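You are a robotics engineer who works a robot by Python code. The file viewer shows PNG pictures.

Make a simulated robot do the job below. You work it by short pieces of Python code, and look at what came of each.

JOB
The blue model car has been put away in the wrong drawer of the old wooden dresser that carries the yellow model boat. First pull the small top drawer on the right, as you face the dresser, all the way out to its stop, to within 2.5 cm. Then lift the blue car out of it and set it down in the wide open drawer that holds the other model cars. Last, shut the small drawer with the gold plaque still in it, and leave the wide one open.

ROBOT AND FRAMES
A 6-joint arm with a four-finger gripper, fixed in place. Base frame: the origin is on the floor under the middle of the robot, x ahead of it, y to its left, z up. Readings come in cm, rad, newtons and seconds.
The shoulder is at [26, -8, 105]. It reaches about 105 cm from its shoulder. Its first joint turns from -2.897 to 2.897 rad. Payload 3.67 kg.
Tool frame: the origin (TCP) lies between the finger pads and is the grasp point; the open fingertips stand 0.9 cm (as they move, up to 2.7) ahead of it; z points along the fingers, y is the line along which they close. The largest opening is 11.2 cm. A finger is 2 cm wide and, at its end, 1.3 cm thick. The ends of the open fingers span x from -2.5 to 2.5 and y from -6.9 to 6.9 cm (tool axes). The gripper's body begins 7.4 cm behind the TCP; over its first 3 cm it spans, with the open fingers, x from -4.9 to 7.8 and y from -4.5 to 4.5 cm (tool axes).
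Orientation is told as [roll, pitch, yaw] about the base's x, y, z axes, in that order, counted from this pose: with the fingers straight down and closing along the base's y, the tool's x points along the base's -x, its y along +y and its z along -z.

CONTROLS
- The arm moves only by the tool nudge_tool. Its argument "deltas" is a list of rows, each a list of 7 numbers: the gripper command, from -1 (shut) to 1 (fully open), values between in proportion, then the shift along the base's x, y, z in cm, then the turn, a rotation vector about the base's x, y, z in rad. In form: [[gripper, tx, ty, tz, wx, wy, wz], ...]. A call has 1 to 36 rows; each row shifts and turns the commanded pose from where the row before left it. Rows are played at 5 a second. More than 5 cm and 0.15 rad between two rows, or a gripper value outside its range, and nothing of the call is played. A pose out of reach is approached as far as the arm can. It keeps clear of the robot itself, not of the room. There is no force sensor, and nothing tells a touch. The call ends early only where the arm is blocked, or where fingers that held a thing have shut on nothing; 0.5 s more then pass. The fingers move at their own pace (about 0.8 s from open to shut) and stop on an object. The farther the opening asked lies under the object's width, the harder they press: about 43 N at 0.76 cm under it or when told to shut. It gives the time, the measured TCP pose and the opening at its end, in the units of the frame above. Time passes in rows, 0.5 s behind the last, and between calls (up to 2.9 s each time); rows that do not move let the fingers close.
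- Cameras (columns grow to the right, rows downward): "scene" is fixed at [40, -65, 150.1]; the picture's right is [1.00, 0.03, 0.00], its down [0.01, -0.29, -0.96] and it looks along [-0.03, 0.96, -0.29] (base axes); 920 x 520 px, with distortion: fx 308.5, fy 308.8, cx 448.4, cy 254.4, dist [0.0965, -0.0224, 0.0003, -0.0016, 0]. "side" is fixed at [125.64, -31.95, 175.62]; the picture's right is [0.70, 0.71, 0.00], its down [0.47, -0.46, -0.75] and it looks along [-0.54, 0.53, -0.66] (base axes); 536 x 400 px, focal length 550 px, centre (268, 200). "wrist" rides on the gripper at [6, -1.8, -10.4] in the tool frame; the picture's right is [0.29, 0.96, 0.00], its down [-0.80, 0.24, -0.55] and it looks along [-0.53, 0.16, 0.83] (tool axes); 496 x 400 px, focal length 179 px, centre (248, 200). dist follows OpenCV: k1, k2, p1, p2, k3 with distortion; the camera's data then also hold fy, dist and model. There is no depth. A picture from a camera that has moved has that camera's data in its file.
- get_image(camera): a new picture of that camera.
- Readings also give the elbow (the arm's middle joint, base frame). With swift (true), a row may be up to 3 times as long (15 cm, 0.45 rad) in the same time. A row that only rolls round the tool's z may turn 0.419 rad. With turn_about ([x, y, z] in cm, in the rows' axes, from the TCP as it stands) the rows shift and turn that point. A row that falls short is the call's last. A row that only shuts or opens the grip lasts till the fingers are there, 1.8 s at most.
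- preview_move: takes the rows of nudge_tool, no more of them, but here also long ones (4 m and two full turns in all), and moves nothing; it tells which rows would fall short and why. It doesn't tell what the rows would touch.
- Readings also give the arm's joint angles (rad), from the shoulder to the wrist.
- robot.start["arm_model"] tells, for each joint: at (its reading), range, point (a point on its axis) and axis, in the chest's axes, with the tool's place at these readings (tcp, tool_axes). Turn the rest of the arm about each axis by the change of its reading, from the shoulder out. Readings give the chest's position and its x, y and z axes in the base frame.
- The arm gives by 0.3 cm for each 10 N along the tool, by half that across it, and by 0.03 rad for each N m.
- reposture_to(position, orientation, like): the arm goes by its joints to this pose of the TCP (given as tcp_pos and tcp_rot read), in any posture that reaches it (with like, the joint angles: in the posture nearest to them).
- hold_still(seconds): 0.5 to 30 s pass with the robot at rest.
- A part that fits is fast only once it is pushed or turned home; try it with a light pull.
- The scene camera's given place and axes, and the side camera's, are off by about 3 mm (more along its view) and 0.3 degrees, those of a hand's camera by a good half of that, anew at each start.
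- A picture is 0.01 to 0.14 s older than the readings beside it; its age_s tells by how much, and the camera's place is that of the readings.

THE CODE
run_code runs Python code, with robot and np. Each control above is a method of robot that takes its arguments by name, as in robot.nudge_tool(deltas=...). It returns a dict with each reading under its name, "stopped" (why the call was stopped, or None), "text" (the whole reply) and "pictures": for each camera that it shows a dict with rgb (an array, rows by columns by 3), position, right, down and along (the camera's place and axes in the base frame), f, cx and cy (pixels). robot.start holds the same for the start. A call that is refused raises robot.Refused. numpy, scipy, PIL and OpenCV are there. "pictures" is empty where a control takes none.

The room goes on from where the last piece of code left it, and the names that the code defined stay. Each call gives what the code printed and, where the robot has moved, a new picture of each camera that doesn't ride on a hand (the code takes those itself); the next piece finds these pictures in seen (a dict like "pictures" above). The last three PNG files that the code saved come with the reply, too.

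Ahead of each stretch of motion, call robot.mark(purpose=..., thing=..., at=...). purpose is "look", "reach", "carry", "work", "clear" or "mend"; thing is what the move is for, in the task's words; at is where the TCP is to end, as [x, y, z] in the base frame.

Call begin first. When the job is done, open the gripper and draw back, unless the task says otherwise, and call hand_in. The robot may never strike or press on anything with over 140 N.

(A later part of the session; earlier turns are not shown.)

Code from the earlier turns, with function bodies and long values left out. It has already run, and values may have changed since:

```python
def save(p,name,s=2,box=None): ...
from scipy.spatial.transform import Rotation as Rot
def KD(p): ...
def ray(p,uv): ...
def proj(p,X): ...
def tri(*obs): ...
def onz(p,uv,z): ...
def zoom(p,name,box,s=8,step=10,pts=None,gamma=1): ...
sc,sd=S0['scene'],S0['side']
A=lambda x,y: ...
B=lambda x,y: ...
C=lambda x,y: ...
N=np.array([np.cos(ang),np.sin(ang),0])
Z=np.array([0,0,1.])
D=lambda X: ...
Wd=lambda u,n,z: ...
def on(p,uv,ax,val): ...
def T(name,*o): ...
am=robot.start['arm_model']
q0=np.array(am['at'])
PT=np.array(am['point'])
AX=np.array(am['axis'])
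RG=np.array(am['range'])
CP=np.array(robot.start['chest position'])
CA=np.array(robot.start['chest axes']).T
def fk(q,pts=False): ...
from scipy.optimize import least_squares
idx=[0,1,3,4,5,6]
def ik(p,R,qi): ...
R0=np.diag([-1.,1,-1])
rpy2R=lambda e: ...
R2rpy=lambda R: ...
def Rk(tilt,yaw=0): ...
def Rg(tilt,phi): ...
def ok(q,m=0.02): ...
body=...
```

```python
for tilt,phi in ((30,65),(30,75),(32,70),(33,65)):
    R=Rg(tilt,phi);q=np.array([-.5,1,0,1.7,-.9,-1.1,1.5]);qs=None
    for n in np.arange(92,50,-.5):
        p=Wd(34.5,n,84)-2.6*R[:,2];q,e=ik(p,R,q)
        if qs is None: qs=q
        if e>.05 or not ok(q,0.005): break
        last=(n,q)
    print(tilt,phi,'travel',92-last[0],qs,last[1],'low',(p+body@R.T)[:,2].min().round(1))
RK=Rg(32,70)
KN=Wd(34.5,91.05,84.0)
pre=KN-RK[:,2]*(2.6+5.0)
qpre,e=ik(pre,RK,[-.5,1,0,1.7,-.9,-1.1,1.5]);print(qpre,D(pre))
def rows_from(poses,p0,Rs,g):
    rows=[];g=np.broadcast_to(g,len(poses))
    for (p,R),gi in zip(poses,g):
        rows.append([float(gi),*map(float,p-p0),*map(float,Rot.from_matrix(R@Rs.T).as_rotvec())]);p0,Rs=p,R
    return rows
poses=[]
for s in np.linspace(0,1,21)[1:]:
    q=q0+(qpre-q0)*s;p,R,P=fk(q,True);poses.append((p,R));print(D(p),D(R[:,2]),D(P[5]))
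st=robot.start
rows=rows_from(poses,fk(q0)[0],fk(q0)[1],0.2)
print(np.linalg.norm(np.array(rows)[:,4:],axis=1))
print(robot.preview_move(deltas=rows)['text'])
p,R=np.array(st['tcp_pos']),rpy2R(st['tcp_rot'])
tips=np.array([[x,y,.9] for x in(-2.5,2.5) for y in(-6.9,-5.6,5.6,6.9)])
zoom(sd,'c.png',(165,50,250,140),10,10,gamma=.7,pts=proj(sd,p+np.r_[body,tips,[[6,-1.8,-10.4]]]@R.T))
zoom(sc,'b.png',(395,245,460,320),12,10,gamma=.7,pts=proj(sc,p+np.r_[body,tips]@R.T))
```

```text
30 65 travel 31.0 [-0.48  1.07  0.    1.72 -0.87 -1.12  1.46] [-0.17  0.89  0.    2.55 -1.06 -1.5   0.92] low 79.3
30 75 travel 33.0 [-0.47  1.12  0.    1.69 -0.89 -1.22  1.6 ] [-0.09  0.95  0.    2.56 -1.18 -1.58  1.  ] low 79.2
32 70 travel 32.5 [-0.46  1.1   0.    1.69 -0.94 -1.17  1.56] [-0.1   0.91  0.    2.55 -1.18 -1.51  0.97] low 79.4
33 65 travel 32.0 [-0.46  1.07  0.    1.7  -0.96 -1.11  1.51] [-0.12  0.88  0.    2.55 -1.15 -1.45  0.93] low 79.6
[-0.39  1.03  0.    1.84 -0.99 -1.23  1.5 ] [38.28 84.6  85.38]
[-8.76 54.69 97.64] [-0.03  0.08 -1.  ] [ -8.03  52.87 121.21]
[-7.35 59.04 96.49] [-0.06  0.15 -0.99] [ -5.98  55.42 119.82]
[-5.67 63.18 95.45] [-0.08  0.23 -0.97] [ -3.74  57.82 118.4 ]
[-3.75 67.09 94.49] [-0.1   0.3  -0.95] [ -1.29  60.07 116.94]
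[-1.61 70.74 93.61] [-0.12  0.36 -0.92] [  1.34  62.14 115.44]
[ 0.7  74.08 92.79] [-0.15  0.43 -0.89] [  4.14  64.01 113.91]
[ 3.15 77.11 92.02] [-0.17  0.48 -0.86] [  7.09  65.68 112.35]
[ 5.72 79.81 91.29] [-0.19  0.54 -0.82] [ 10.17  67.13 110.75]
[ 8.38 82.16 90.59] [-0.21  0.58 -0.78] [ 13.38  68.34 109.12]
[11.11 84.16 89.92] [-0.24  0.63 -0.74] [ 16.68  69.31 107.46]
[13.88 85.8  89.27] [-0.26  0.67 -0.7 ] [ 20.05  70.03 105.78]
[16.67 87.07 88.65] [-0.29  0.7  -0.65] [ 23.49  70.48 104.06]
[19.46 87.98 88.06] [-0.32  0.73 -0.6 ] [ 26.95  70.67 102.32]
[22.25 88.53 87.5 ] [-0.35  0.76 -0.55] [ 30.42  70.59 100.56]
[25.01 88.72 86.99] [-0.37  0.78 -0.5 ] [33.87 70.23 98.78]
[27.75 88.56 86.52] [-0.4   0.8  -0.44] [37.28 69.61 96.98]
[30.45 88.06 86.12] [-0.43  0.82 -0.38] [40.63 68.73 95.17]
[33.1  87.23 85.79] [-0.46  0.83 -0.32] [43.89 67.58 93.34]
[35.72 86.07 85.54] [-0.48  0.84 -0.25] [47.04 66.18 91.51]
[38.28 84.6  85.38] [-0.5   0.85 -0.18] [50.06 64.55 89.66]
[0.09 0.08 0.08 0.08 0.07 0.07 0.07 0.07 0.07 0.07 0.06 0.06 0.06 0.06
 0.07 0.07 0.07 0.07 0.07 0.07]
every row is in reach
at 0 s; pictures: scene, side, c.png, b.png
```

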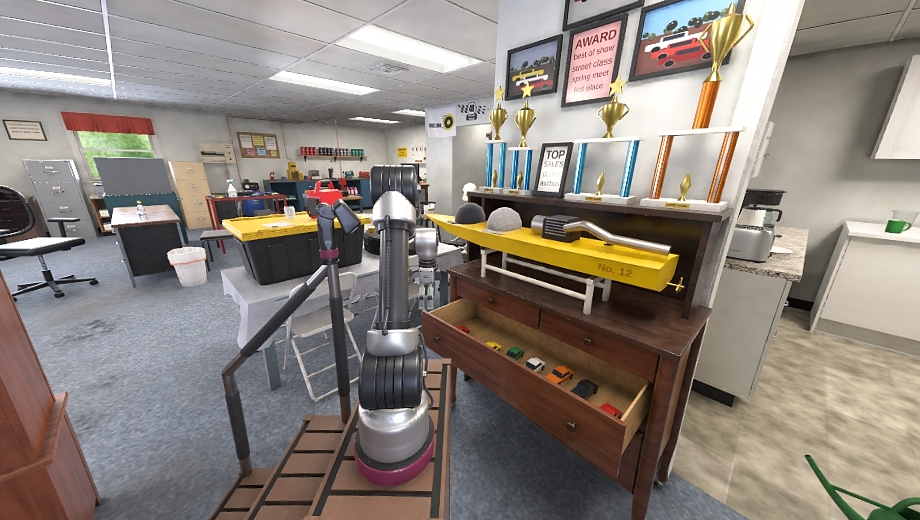

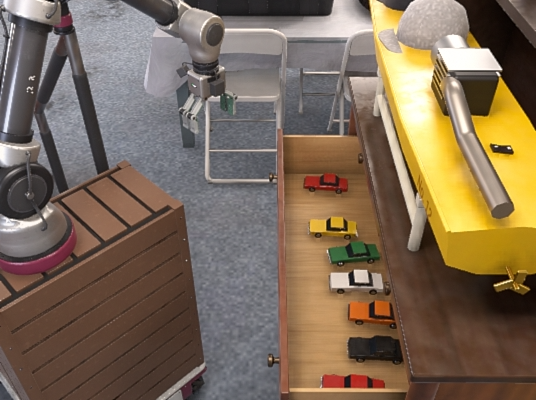

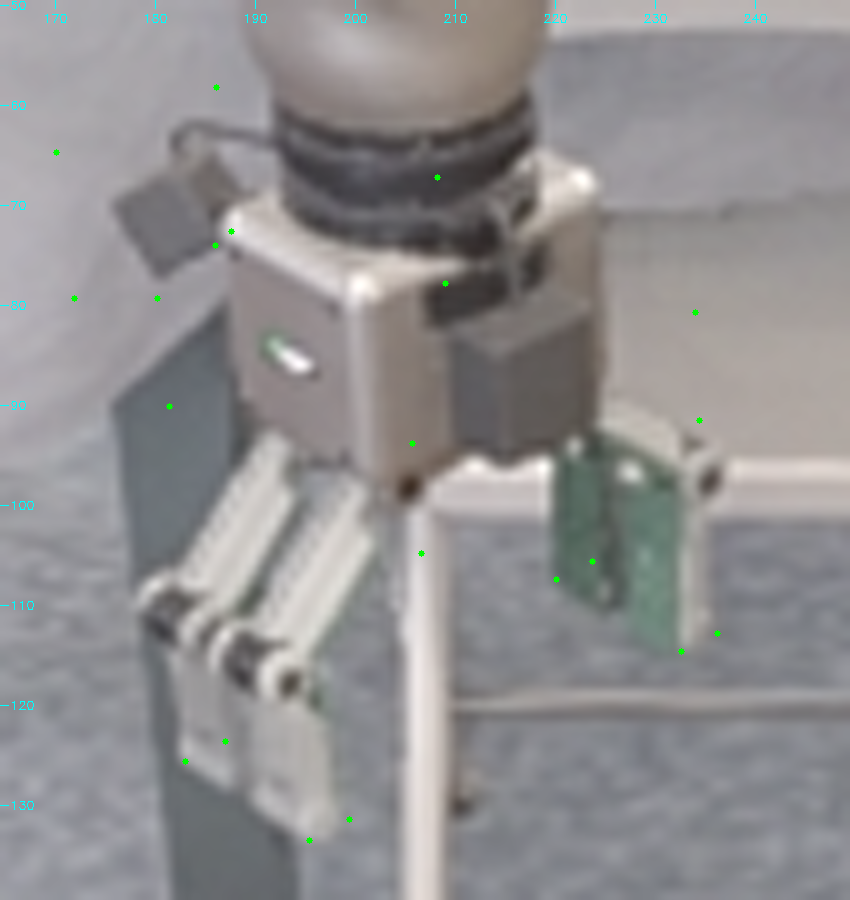

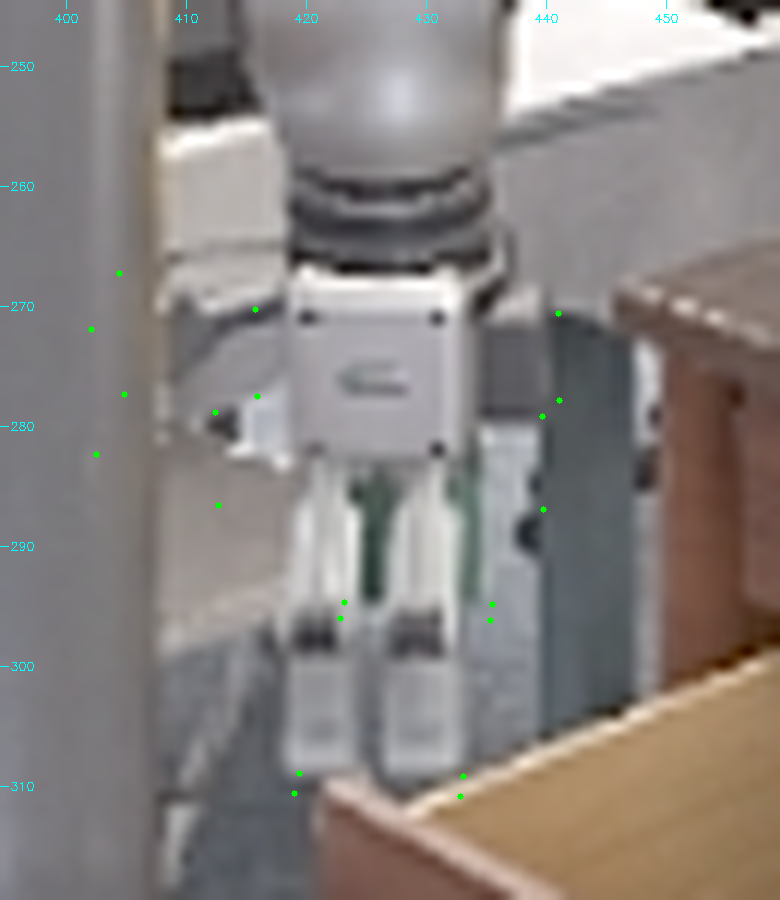

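```python
def ikpos(p,qw):
    def f(x):
        q=qw.copy();q[[0,1,3]]=x;return fk(q)[0]-p
    s=least_squares(f,qw[[0,1,3]]);q=qw.copy();q[[0,1,3]]=s.x;return q
def bez(P,s):
    P=[np.array(x,float) for x in P]
    while len(P)>1: P=[a+(b-a)*s for a,b in zip(P,P[1:])]
    return P[0]
def ease(n):
    t=np.linspace(0,1,n+1)[1:];return .35*t+.65*(3*t*t-2*t**3)
gw=lambda w:2*w/11.2-1
cmd_p,cmd_R=np.array(st['tcp_pos']),rpy2R(st['tcp_rot'])
pre=KN-RK[:,2]*6.5
qpre,e=ik(pre,RK,qpre)
poses=[]
for s in ease(20):
    p=bez([cmd_p,Wd(15,61,95),pre-RK[:,2]*9,pre],s)
    sw=min(1,s/.92)
    q=ikpos(p,q0+(qpre-q0)*sw);pp,R,P=fk(q,True);poses.append((p,R));print(D(p),q,(p+np.r_[body,tips*[1,.65,2.7]]@R.T)[:,2].min().round(1))
g=np.interp(np.arange(20),[0,4,14,19],[1,1,gw(6.2),gw(6.2)])
rows=rows_from(poses,cmd_p,cmd_R,g)
print(np.linalg.norm(np.array(rows)[:,1:4],axis=1),np.linalg.norm(np.array(rows)[:,4:],axis=1))
r=robot.preview_move(deltas=rows);print(r)
for a in (1.3,1.8,-2.5):
    print(a,robot.preview_move(deltas=rows+[[0,0,0,0,*map(float,RK[:,2]*a)]])['text'])
print(robot.preview_move(deltas=rows+[[0,*map(float,RK[:,2]*4.7),0,0,0]]+[[0,*map(float,-N*28),0,0,0]]+[[0,*map(float,-N*1),0,0,0]]*8)['text'])
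```

```text
[-8.13 51.07 98.5 ] [-1.63  0.34  0.    1.95 -0.02  0.83  1.65] 95.9
[-5.81 52.1  98.12] [-1.59  0.31  0.    2.01 -0.06  0.76  1.65] 95.3
[-2.91 53.43 97.62] [-1.54  0.29  0.    2.07 -0.1   0.67  1.64] 94.6
[ 0.5  55.06 96.98] [-1.47  0.26  0.    2.15 -0.15  0.57  1.64] 93.7
[ 4.3  56.96 96.23] [-1.39  0.25  0.    2.21 -0.2   0.45  1.63] 92.6
[ 8.4  59.09 95.35] [-1.29  0.25  0.    2.27 -0.26  0.32  1.62] 91.4
[12.65 61.42 94.38] [-1.18  0.27  0.    2.31 -0.32  0.18  1.61] 90.2
[16.92 63.91 93.34] [-1.06  0.31  0.    2.33 -0.39  0.04  1.6 ] 88.9
[21.06 66.48 92.26] [-0.94  0.36  0.    2.33 -0.46 -0.11  1.59] 87.5
[24.95 69.08 91.17] [-0.82  0.42  0.    2.32 -0.53 -0.26  1.58] 86.2
[28.45 71.63 90.11] [-0.72  0.5   0.    2.29 -0.6  -0.41  1.57] 84.9
[31.47 74.09 89.11] [-0.63  0.58  0.    2.24 -0.67 -0.56  1.56] 83.8
[33.94 76.38 88.2 ] [-0.55  0.67  0.    2.19 -0.74 -0.71  1.55] 82.7
[35.81 78.47 87.4 ] [-0.49  0.75  0.    2.12 -0.8  -0.84  1.54] 81.9
[37.11 80.32 86.73] [-0.45  0.83  0.    2.05 -0.86 -0.97  1.53] 81.2
[37.88 81.9  86.2 ] [-0.41  0.91  0.    1.98 -0.92 -1.09  1.52] 80.7
[38.2  83.21 85.79] [-0.39  0.98  0.    1.91 -0.96 -1.19  1.51] 80.4
[38.19 84.24 85.49] [-0.39  1.02  0.    1.86 -0.98 -1.22  1.51] 80.1
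[37.99 85.02 85.3 ] [-0.4   1.03  0.    1.83 -0.98 -1.22  1.51] 79.9
[37.74 85.54 85.18] [-0.4   1.04  0.    1.81 -0.98 -1.22  1.51] 79.8
[1.82 2.56 3.24 3.83 4.32 4.7  4.95 5.05 5.   4.8  4.47 4.02 3.49 2.92
 2.35 1.84 1.41 1.08 0.82 0.59] [0.03 0.04 0.05 0.06 0.07 0.07 0.08 0.08 0.09 0.09 0.1  0.1  0.11 0.11
 0.11 0.11 0.11 0.04 0.01 0.01]
{'stopped': None, 'text': 'every row is in reach', 'every row is in reach': '', 'pictures': {}}
1.3 every row is in reach
1.8 would fall short: row 21 (row 21: joint 6 at its end (1 is at the shoulder); short by 0.1 cm and 0.297 rad; another posture of the arm reaches the last pose)
-2.5 every row is in reach
would fall short: row 27, 28, 29, 30 (row 27: joint 3 at its end (1 is at the shoulder); short by 0.7 cm and 0.0 rad; another posture of the arm reaches the last pose)
at 0 s; pictures: scene, side
```

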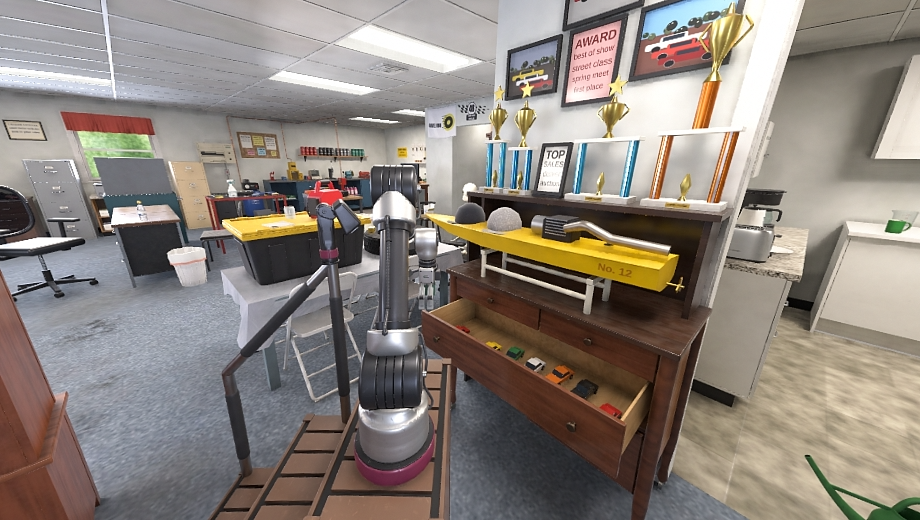

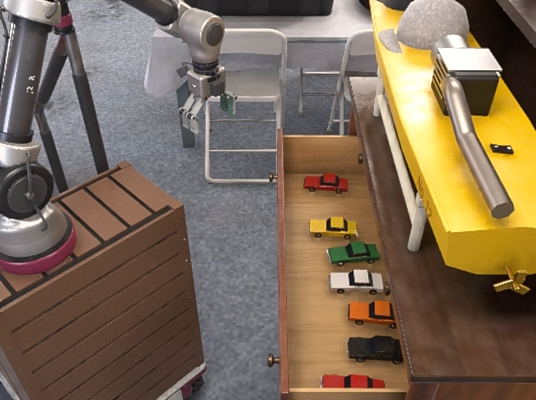

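```python
def go(poses,g,**kw):
    global cmd_p,cmd_R,last
    rows=rows_from(poses,cmd_p,cmd_R,g)
    last=robot.nudge_tool(deltas=rows,**kw)
    cmd_p,cmd_R=poses[-1]
    print(last['text'])
    print('stopped',last['stopped'],'tcp',D(last['tcp_pos']),'err',D(np.array(last['tcp_pos'])-cmd_p),'rot err mrad',1000*Rot.from_matrix(rpy2R(last['tcp_rot'])@cmd_R.T).as_rotvec())
    return last
pic=lambda c:robot.get_image(camera=c)['pictures'][c]
poses=[]
for s in ease(22):
    p=bez([cmd_p,Wd(15,61,95),pre-RK[:,2]*9,pre],s)
    q=ikpos(p,q0+(qpre-q0)*min(1,s/.96));poses.append((p,fk(q)[1]))
poses[-1]=(pre,RK)
g=np.interp(np.arange(22),[0,4,14,21],[1,1,gw(6.2),gw(6.2)])
robot.mark(purpose='reach',thing='knob of the small top drawer on the right',at=list(map(float,KN-RK[:,2]*1.8)))
go(poses,g)
print(last['pictures'].keys())
W1,sd1,sc1=pic('wrist'),pic('side'),pic('scene')
zoom(W1,'a.png',(0,0,496,400),2,50,pts=proj(W1,KN))
zoom(sd1,'b.png',(290,230,420,340),8,10,pts=proj(sd1,KN),gamma=.8)
```

```text
t: 5.7
tcp_pos: [86.99, 33.84, 85.27]
tcp_rot: [1.383, -0.29, -0.2]
width: 6.16
joint angles: [-0.407, 1.033, 0.0, 1.829, -0.97, -1.225, 1.506]
elbow: [61.53, 7.09, 123.08]
joints allow a turn about the tool's z of: [1.396, -4.363]
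chest position: [26.25, -0.08, 104.91]
chest axes: [[1.0, 0.0, -0.0018], [0.0, 1.0, -0.0004], [0.0018, 0.0004, 1.0]]
stopped None tcp [37.73 85.37 85.27] err [-0.   -0.16  0.09] rot err mrad [ 3.41  3.68 -2.39]
dict_keys([])
at 6 s; pictures: scene, side, a.png, b.png
```

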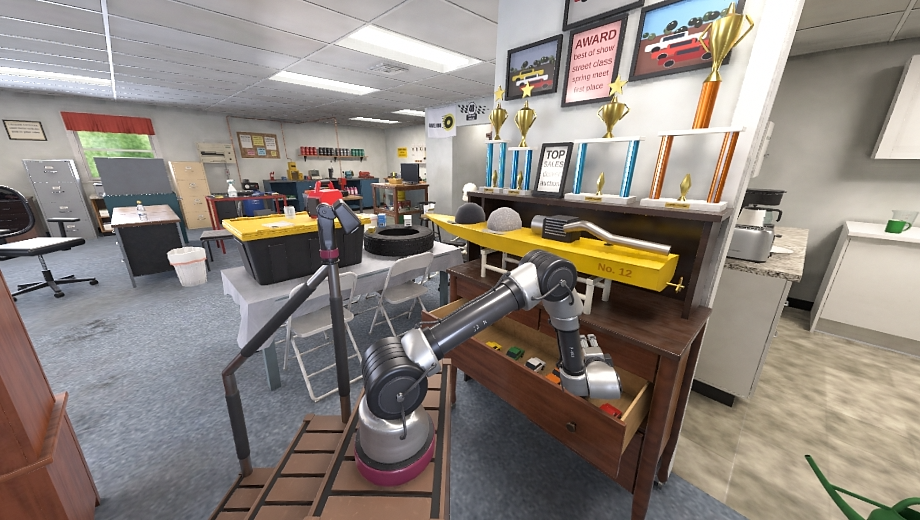

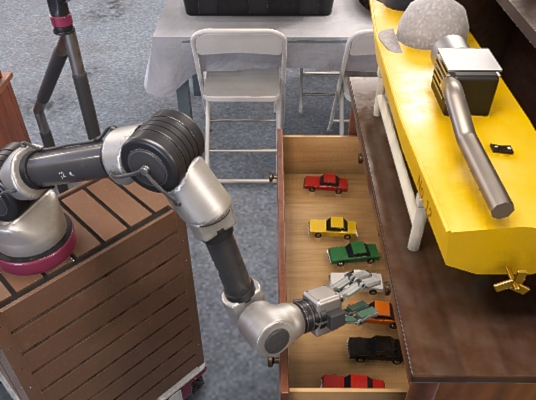

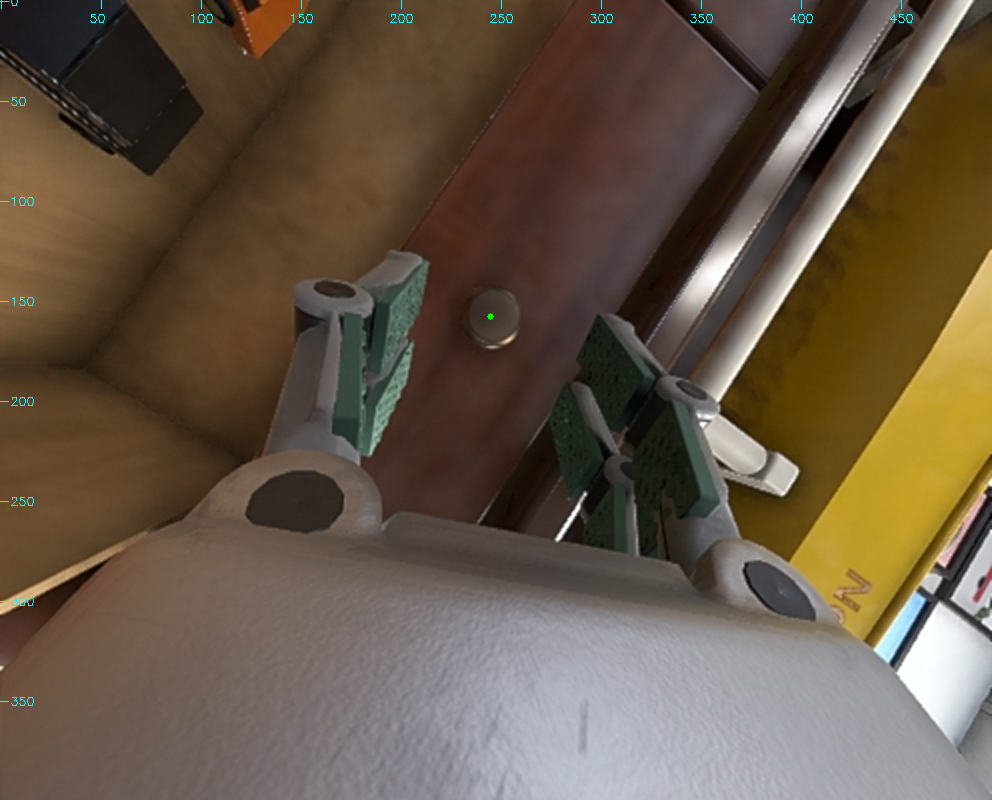

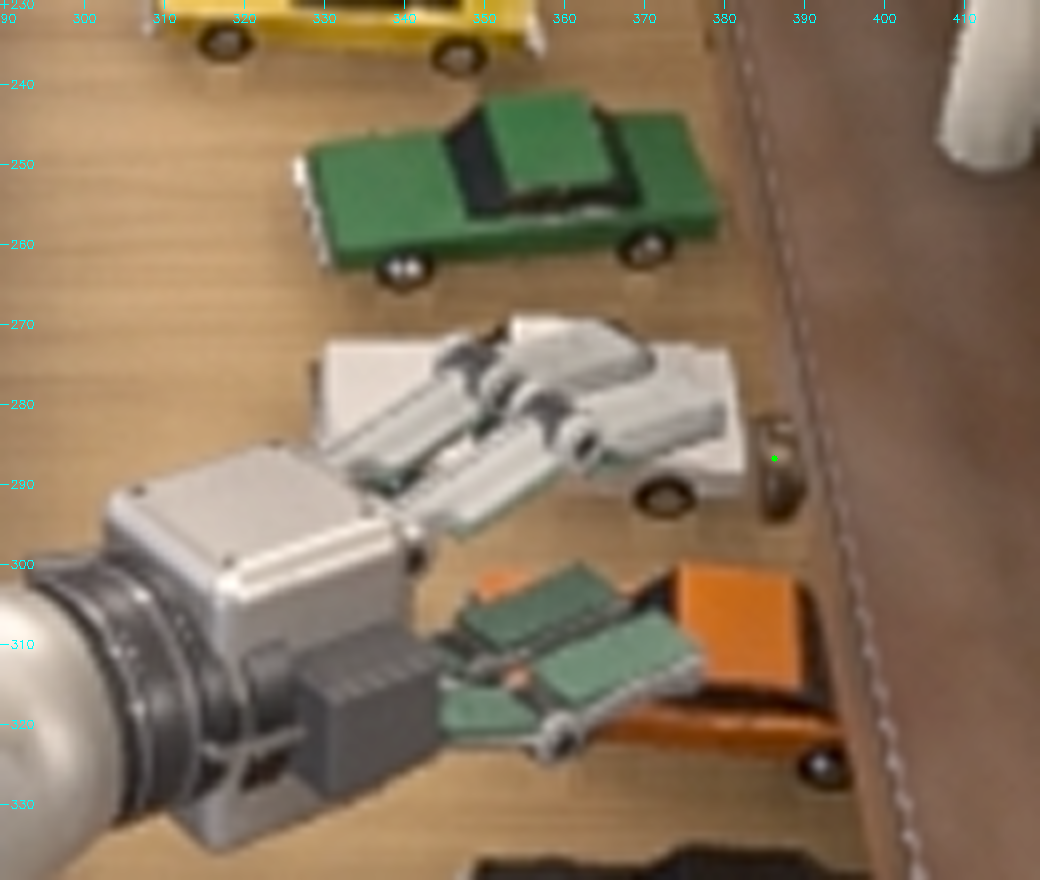

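```python
T('knob',(W1,(246.2,157.5)),(sd1,(386.5,288)))
T('knob3',(W1,(246.2,157.5)),(sd1,(386.5,288)),(sc,(587,341.5)))
print('depth',(KN-W1['position'])@W1['along'],(KN-sd['position'])@sd['along'],D(W1['position']))
# drawer face: divider line & bottom edge in wrist vs scene
for n in (92.3,92.8,93.3,93.8):
    print(n,'wrist bottom edge',on(W1,C(500,112),1,n),on(W1,C(420,222),1,n),'scene bottom',on(sc,(590,353.5),1,n),'divider',on(W1,C(715,45),1,n)[0].round(2),on(sc,A(559,400),1,n)[0].round(2),'top edge',on(W1,C(490,510),1,n))
p,R=np.array(last['tcp_pos']),rpy2R(last['tcp_rot'])
tp=np.array([[x,y,2.4] for x in(-2.5,-.5,.5,2.5) for y in(-3.08,3.08)])
zoom(W1,'a.png',(180,110,330,230),7,10,pts=proj(W1,p+tp@R.T),gamma=.7)
zoom(sd1,'b.png',(340,260,410,330),14,5,pts=proj(sd1,p+tp@R.T),gamma=.8)
```

```text
knob [34.57 91.05 83.98] [0.19, 0.19]
knob3 [34.49 91.1  84.04] [0.1, 0.28, 0.19]
depth 17.659428237644693 118.15215663499227 [38.57 73.37 83.83]
92.3 wrist bottom edge [25.32 92.3  78.6 ] [32.42 92.3  78.47] scene bottom [35.51 92.3  79.1 ] divider 14.38 13.93 top edge [42.85 92.3  89.82]
92.8 wrist bottom edge [24.97 92.8  78.46] [32.26 92.8  78.32] scene bottom [35.34 92.8  78.78] divider 13.75 13.65 top edge [42.96 92.8  89.98]
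93.3 wrist bottom edge [24.62 93.3  78.32] [32.1  93.3  78.18] scene bottom [35.16 93.3  78.45] divider 13.11 13.38 top edge [43.08 93.3  90.14]
93.8 wrist bottom edge [24.27 93.8  78.19] [31.94 93.8  78.04] scene bottom [34.99 93.8  78.13] divider 12.47 13.1 top edge [43.19 93.8  90.3 ]
at 6 s; pictures: a.png, b.png
```

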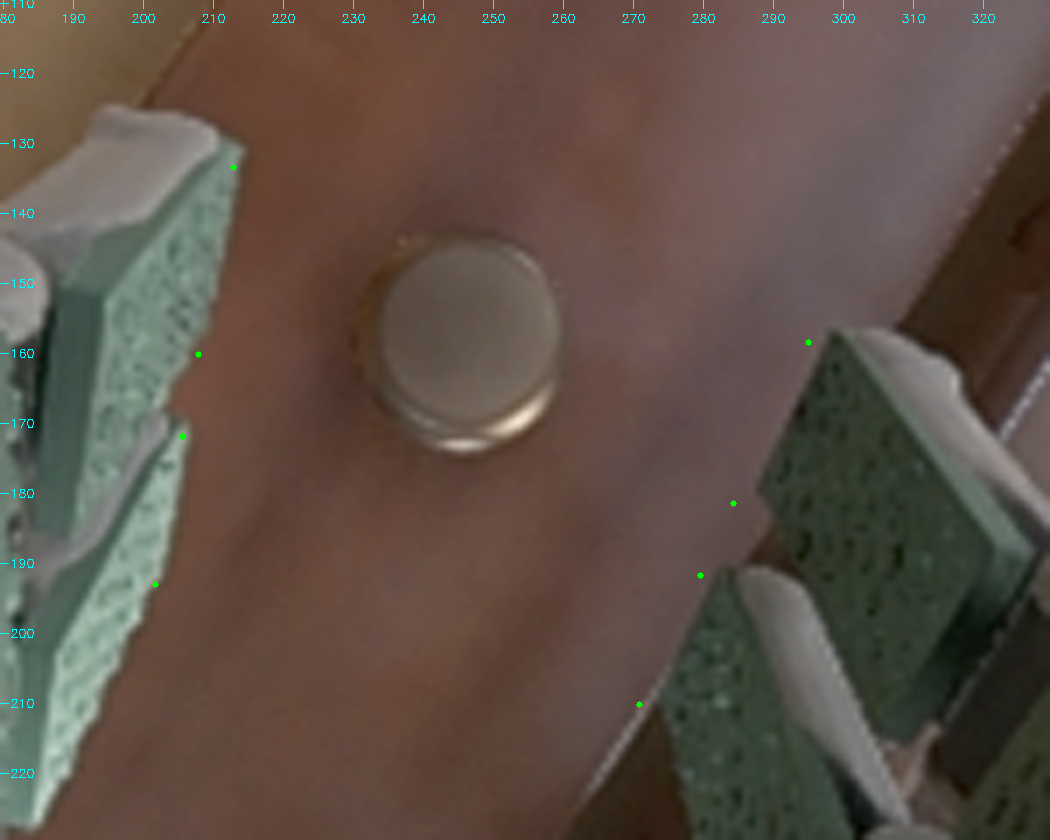

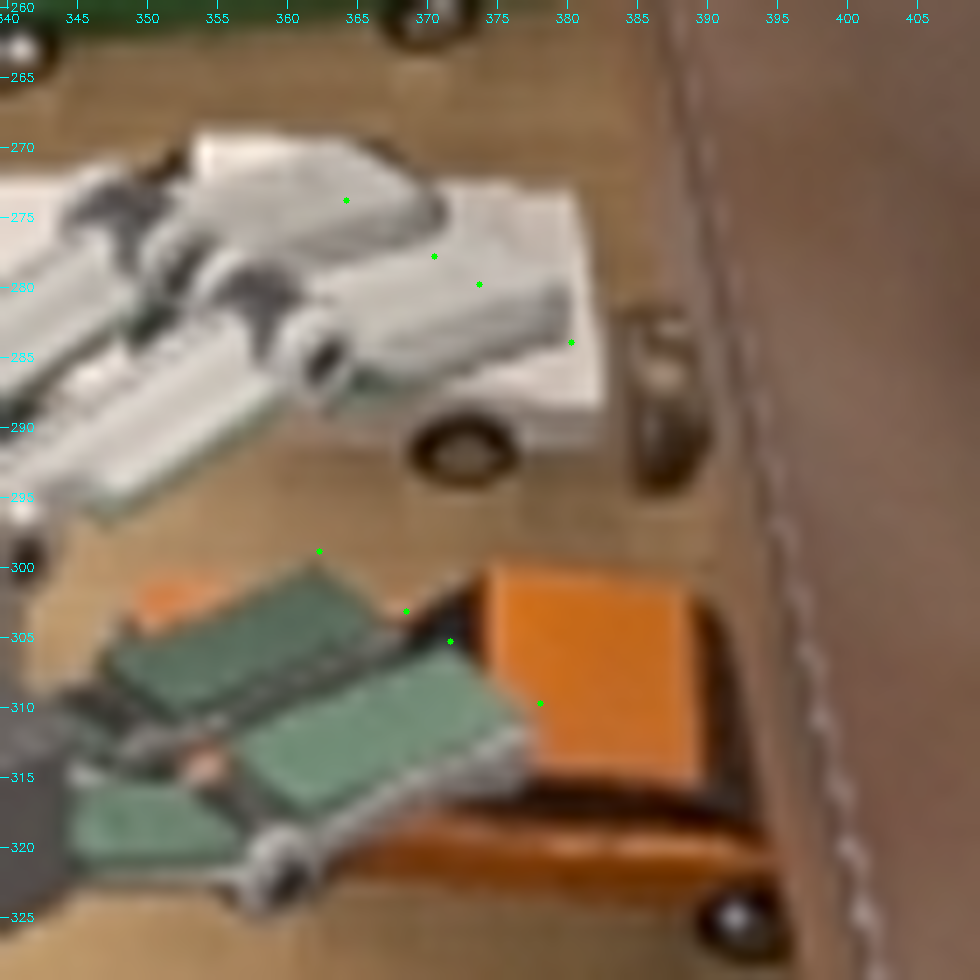

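```python
KN=Wd(34.5,91.1,84.05)
gp=KN-RK[:,2]*1.93+Wd(0,.12,-.05)
p0=cmd_p.copy()
poses=[(p0+(gp-p0)*s,RK) for s in ease(5)]+[(gp,RK)]*2
go(poses,[gw(6.2),gw(5.9),gw(5.5),gw(5.2),gw(5),-1,-1])
W2,sd2=pic('wrist'),pic('side')
zoom(W2,'a.png',(150,110,370,290),5,10,gamma=.7)
zoom(sd2,'b.png',(340,250,420,325),12,5,gamma=.8)
```

```text
t: 8.2
tcp_pos: [88.12, 38.18, 84.27]
tcp_rot: [1.379, -0.286, -0.203]
width: 2.96
joint angles: [-0.469, 1.084, 0.0, 1.721, -0.923, -1.173, 1.55]
elbow: [60.93, 9.73, 121.46]
joints allow a turn about the tool's z of: [1.396, -4.538]
chest position: [26.26, -0.07, 104.9]
chest axes: [[1.0, 0.0, -0.002], [0.0, 1.0, -0.0006], [0.002, 0.0006, 1.0]]
stopped None tcp [35.47 89.25 84.27] err [ 0.01 -0.34 -0.08] rot err mrad [ 0.46  8.35 -6.54]
at 8 s; pictures: scene, side, a.png, b.png
```

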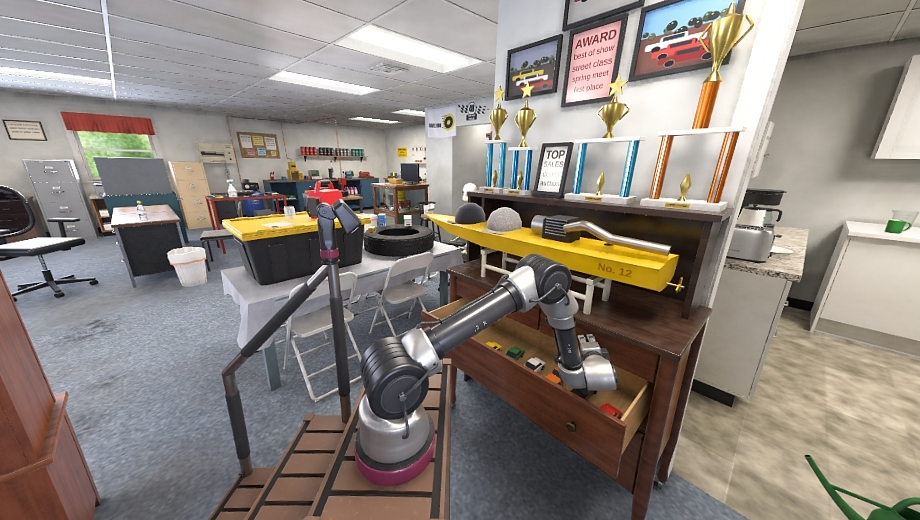

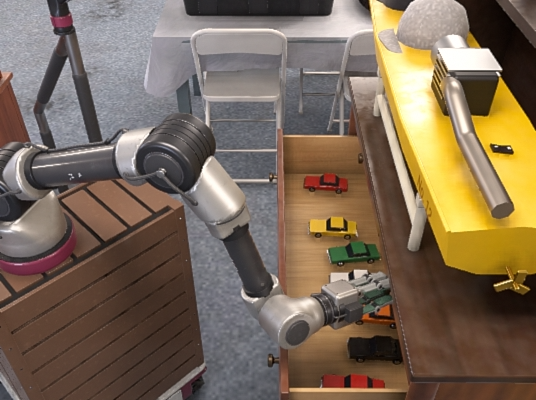

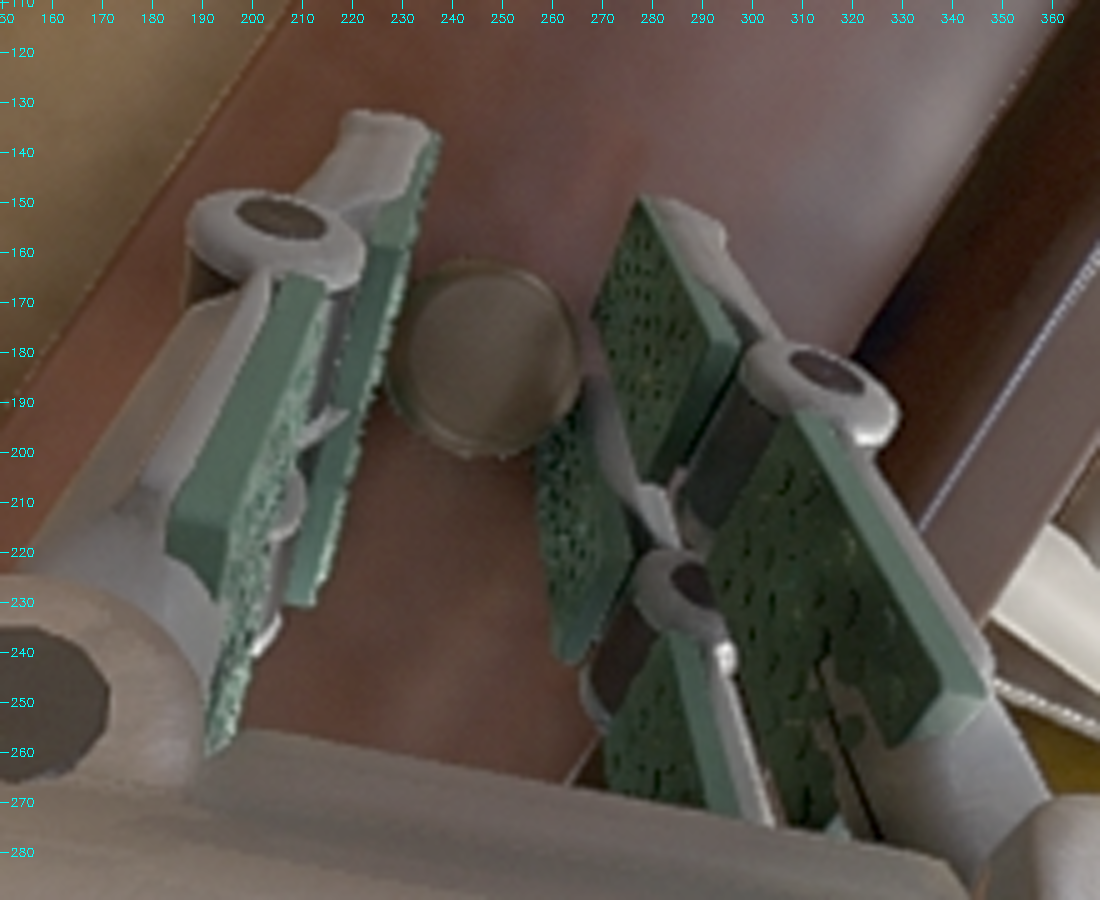

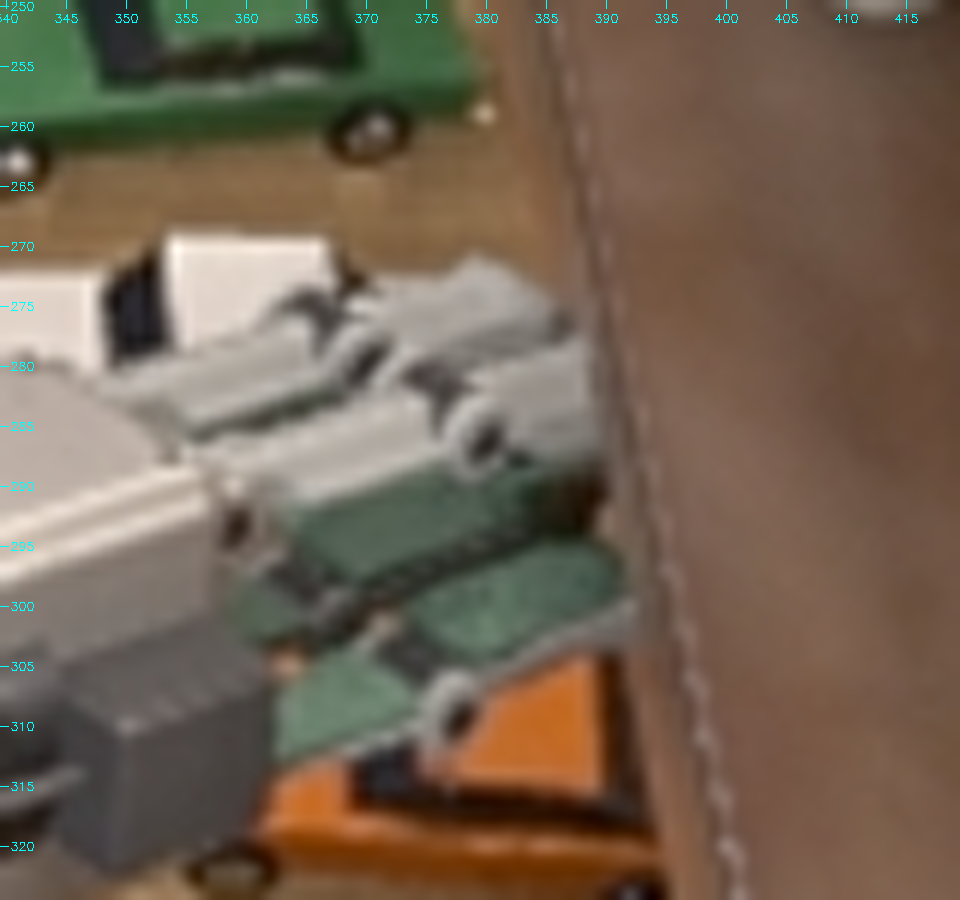

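```python
g0=np.array(last['tcp_pos'])
robot.mark(purpose='work',thing='small top drawer on the right: pull out to its stop',at=list(map(float,gp-N*28)))
p0=cmd_p.copy()
go([(p0-N*19*s,RK) for s in ease(15)],-1)
print('pulled',D(g0-np.array(last['tcp_pos'])))
W3,sd3,sc3=pic('wrist'),pic('side'),pic('scene')
zoom(W3,'a.png',(150,110,370,290),4,10,gamma=.7)
zoom(sd3,'b.png',(250,180,450,400),5,10,gamma=.8)
zoom(sc3,'c.png',(490,280,690,440),5,10,gamma=.7)
```

```text
t: 11.6
tcp_pos: [74.73, 24.91, 84.39]
tcp_rot: [1.375, -0.293, -0.197]
width: 2.96
joint angles: [-0.326, 0.93, 0.0, 2.271, -0.981, -1.417, 1.222]
elbow: [60.61, 3.41, 127.05]
joints allow a turn about the tool's z of: [1.745, -4.189]
chest position: [26.28, -0.1, 104.9]
chest axes: [[1.0, 0.0, -0.0021], [0.0, 1.0, -0.0003], [0.0021, 0.0003, 1.0]]
stopped None tcp [35.35 70.39 84.39] err [-0.11 -0.19  0.04] rot err mrad [-4.69  2.24 -1.7 ]
pulled [ 0.12 18.85 -0.12]
at 12 s; pictures: scene, side, a.png, b.png, c.png
```

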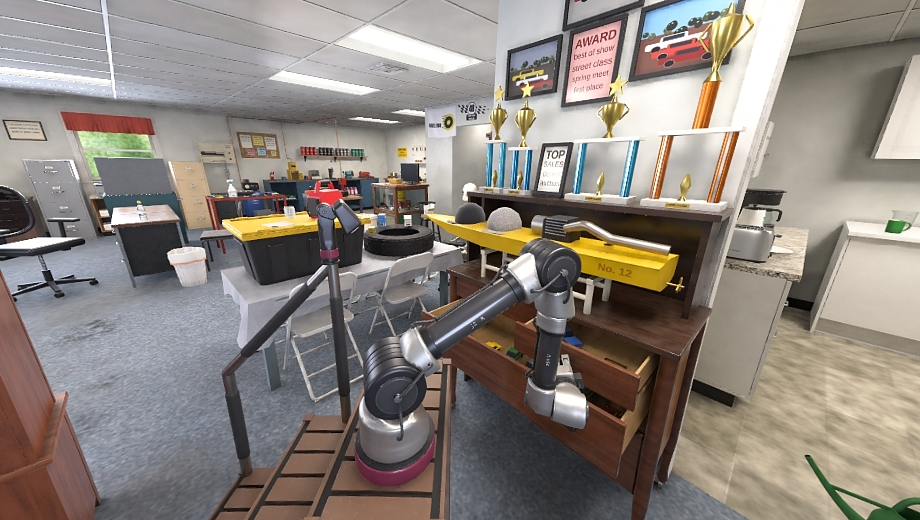

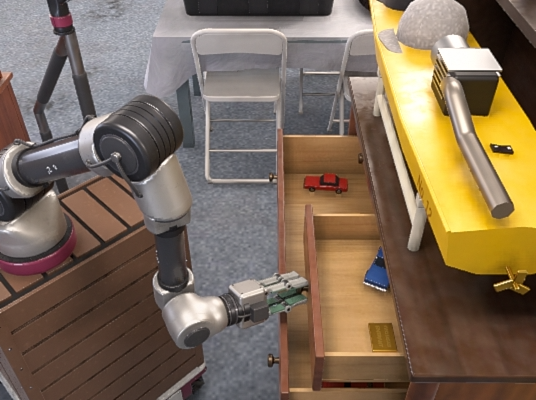

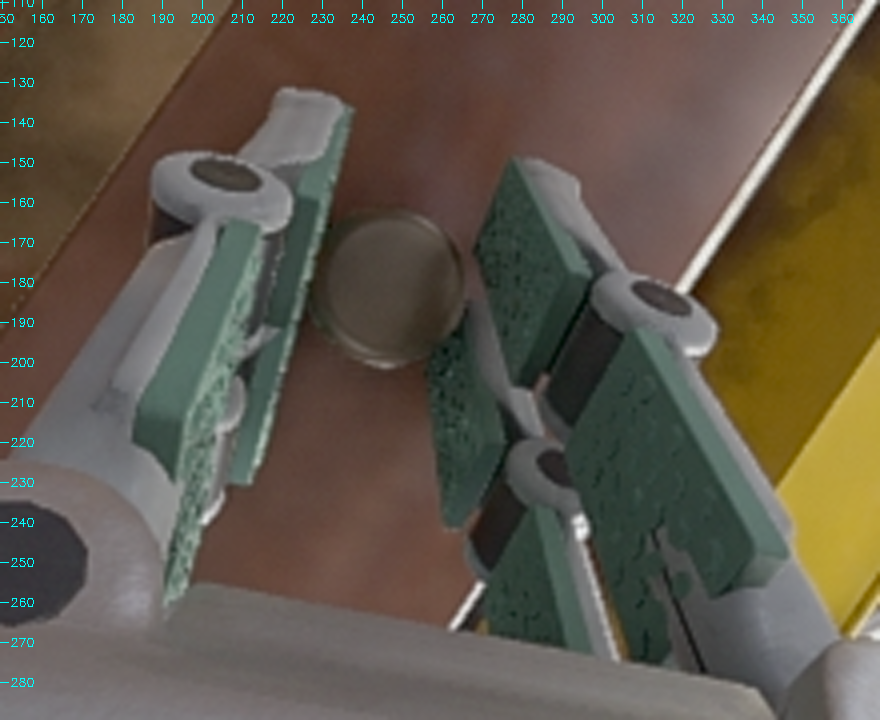

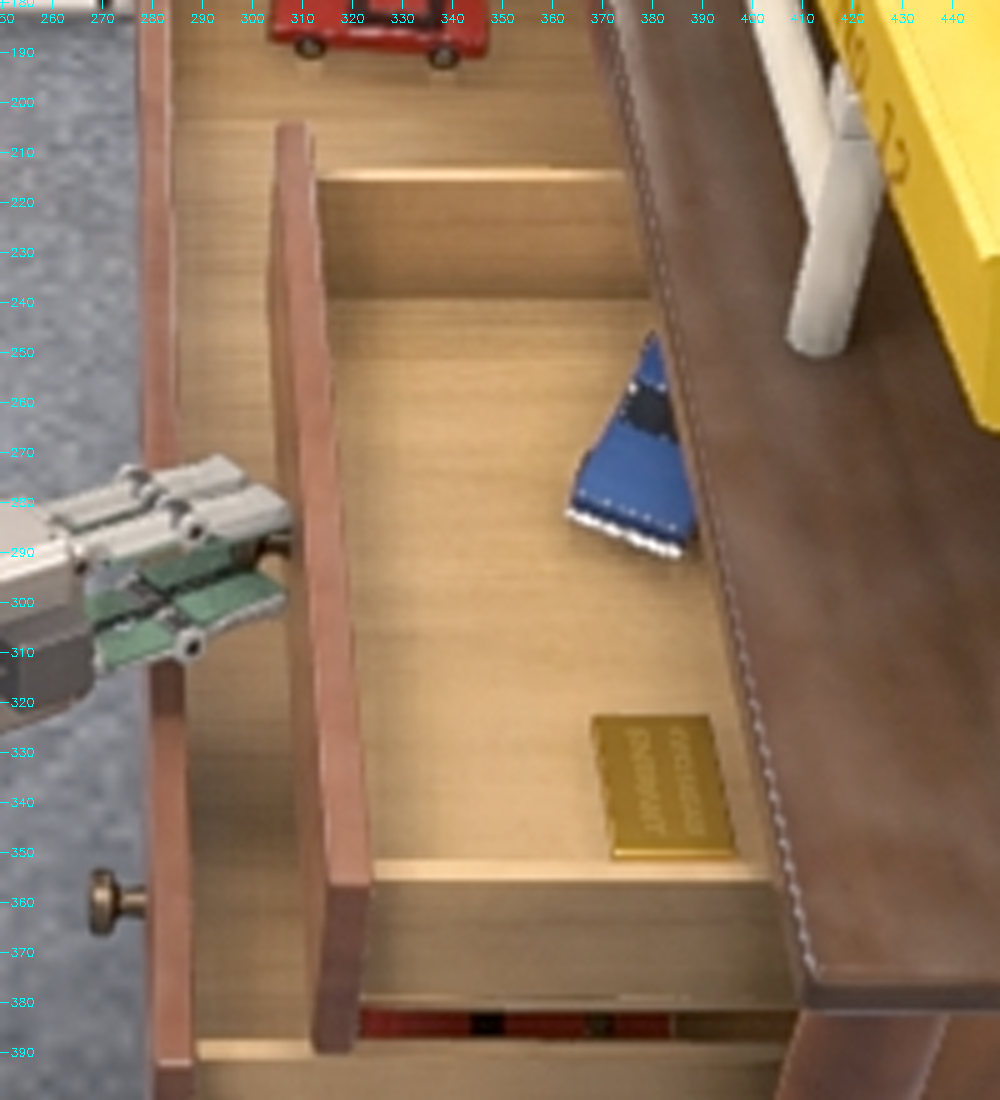

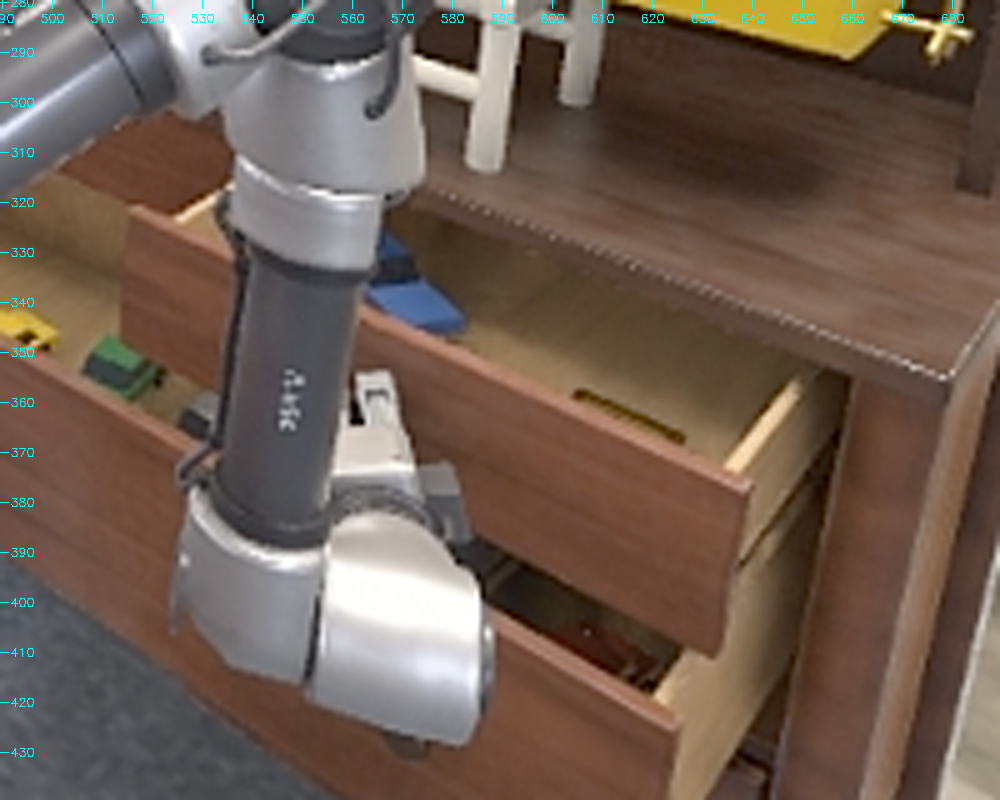

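```python
def pull(d,n):
    global cmd_p,last
    p0=cmd_p.copy();poses=[(p0-N*d*s,RK) for s in ease(n)]
    last=robot.nudge_tool(deltas=rows_from(poses,cmd_p,cmd_R,-1));cmd_p=poses[-1][0]
    e=D(np.array(last['tcp_pos'])-cmd_p)
    print('pulled',D(g0-np.array(last['tcp_pos'])),'err',e,'w',last['width'],last['stopped'],last['joint angles'])
    return e[1]>0.2 or last['stopped'] or last['width']<2.6
stop=pull(6,5)
while not stop and D(gp-cmd_p)[1]<31:
    stop=pull(1.6,2)
W4,sd4,sc4=pic('wrist'),pic('side'),pic('scene')
zoom(W4,'a.png',(150,110,370,290),4,10,gamma=.7)
zoom(sd4,'b.png',(220,180,420,400),5,10,gamma=.8)
zoom(sc4,'c.png',(480,280,680,440),5,10,gamma=.7)
```

```text
pulled [ 0.04 24.73 -0.17] err [-0.04 -0.07  0.09] w 2.96 None [-0.246, 0.913, 0.0, 2.412, -1.051, -1.473, 1.112]
pulled [ 0.07 26.36 -0.08] err [-0.07 -0.1   0.  ] w 2.96 None [-0.222, 0.909, 0.0, 2.449, -1.072, -1.484, 1.082]
pulled [ 0.1  27.98 -0.08] err [-0.09 -0.12  0.  ] w 2.96 None [-0.192, 0.906, 0.0, 2.484, -1.1, -1.492, 1.051]
pulled [ 0.09 28.67 -0.12] err [-0.08  0.79  0.04] w 2.96 None [-0.18, 0.908, 0.0, 2.505, -1.101, -1.506, 1.026]
at 15 s; pictures: scene, side, a.png, b.png, c.png
```

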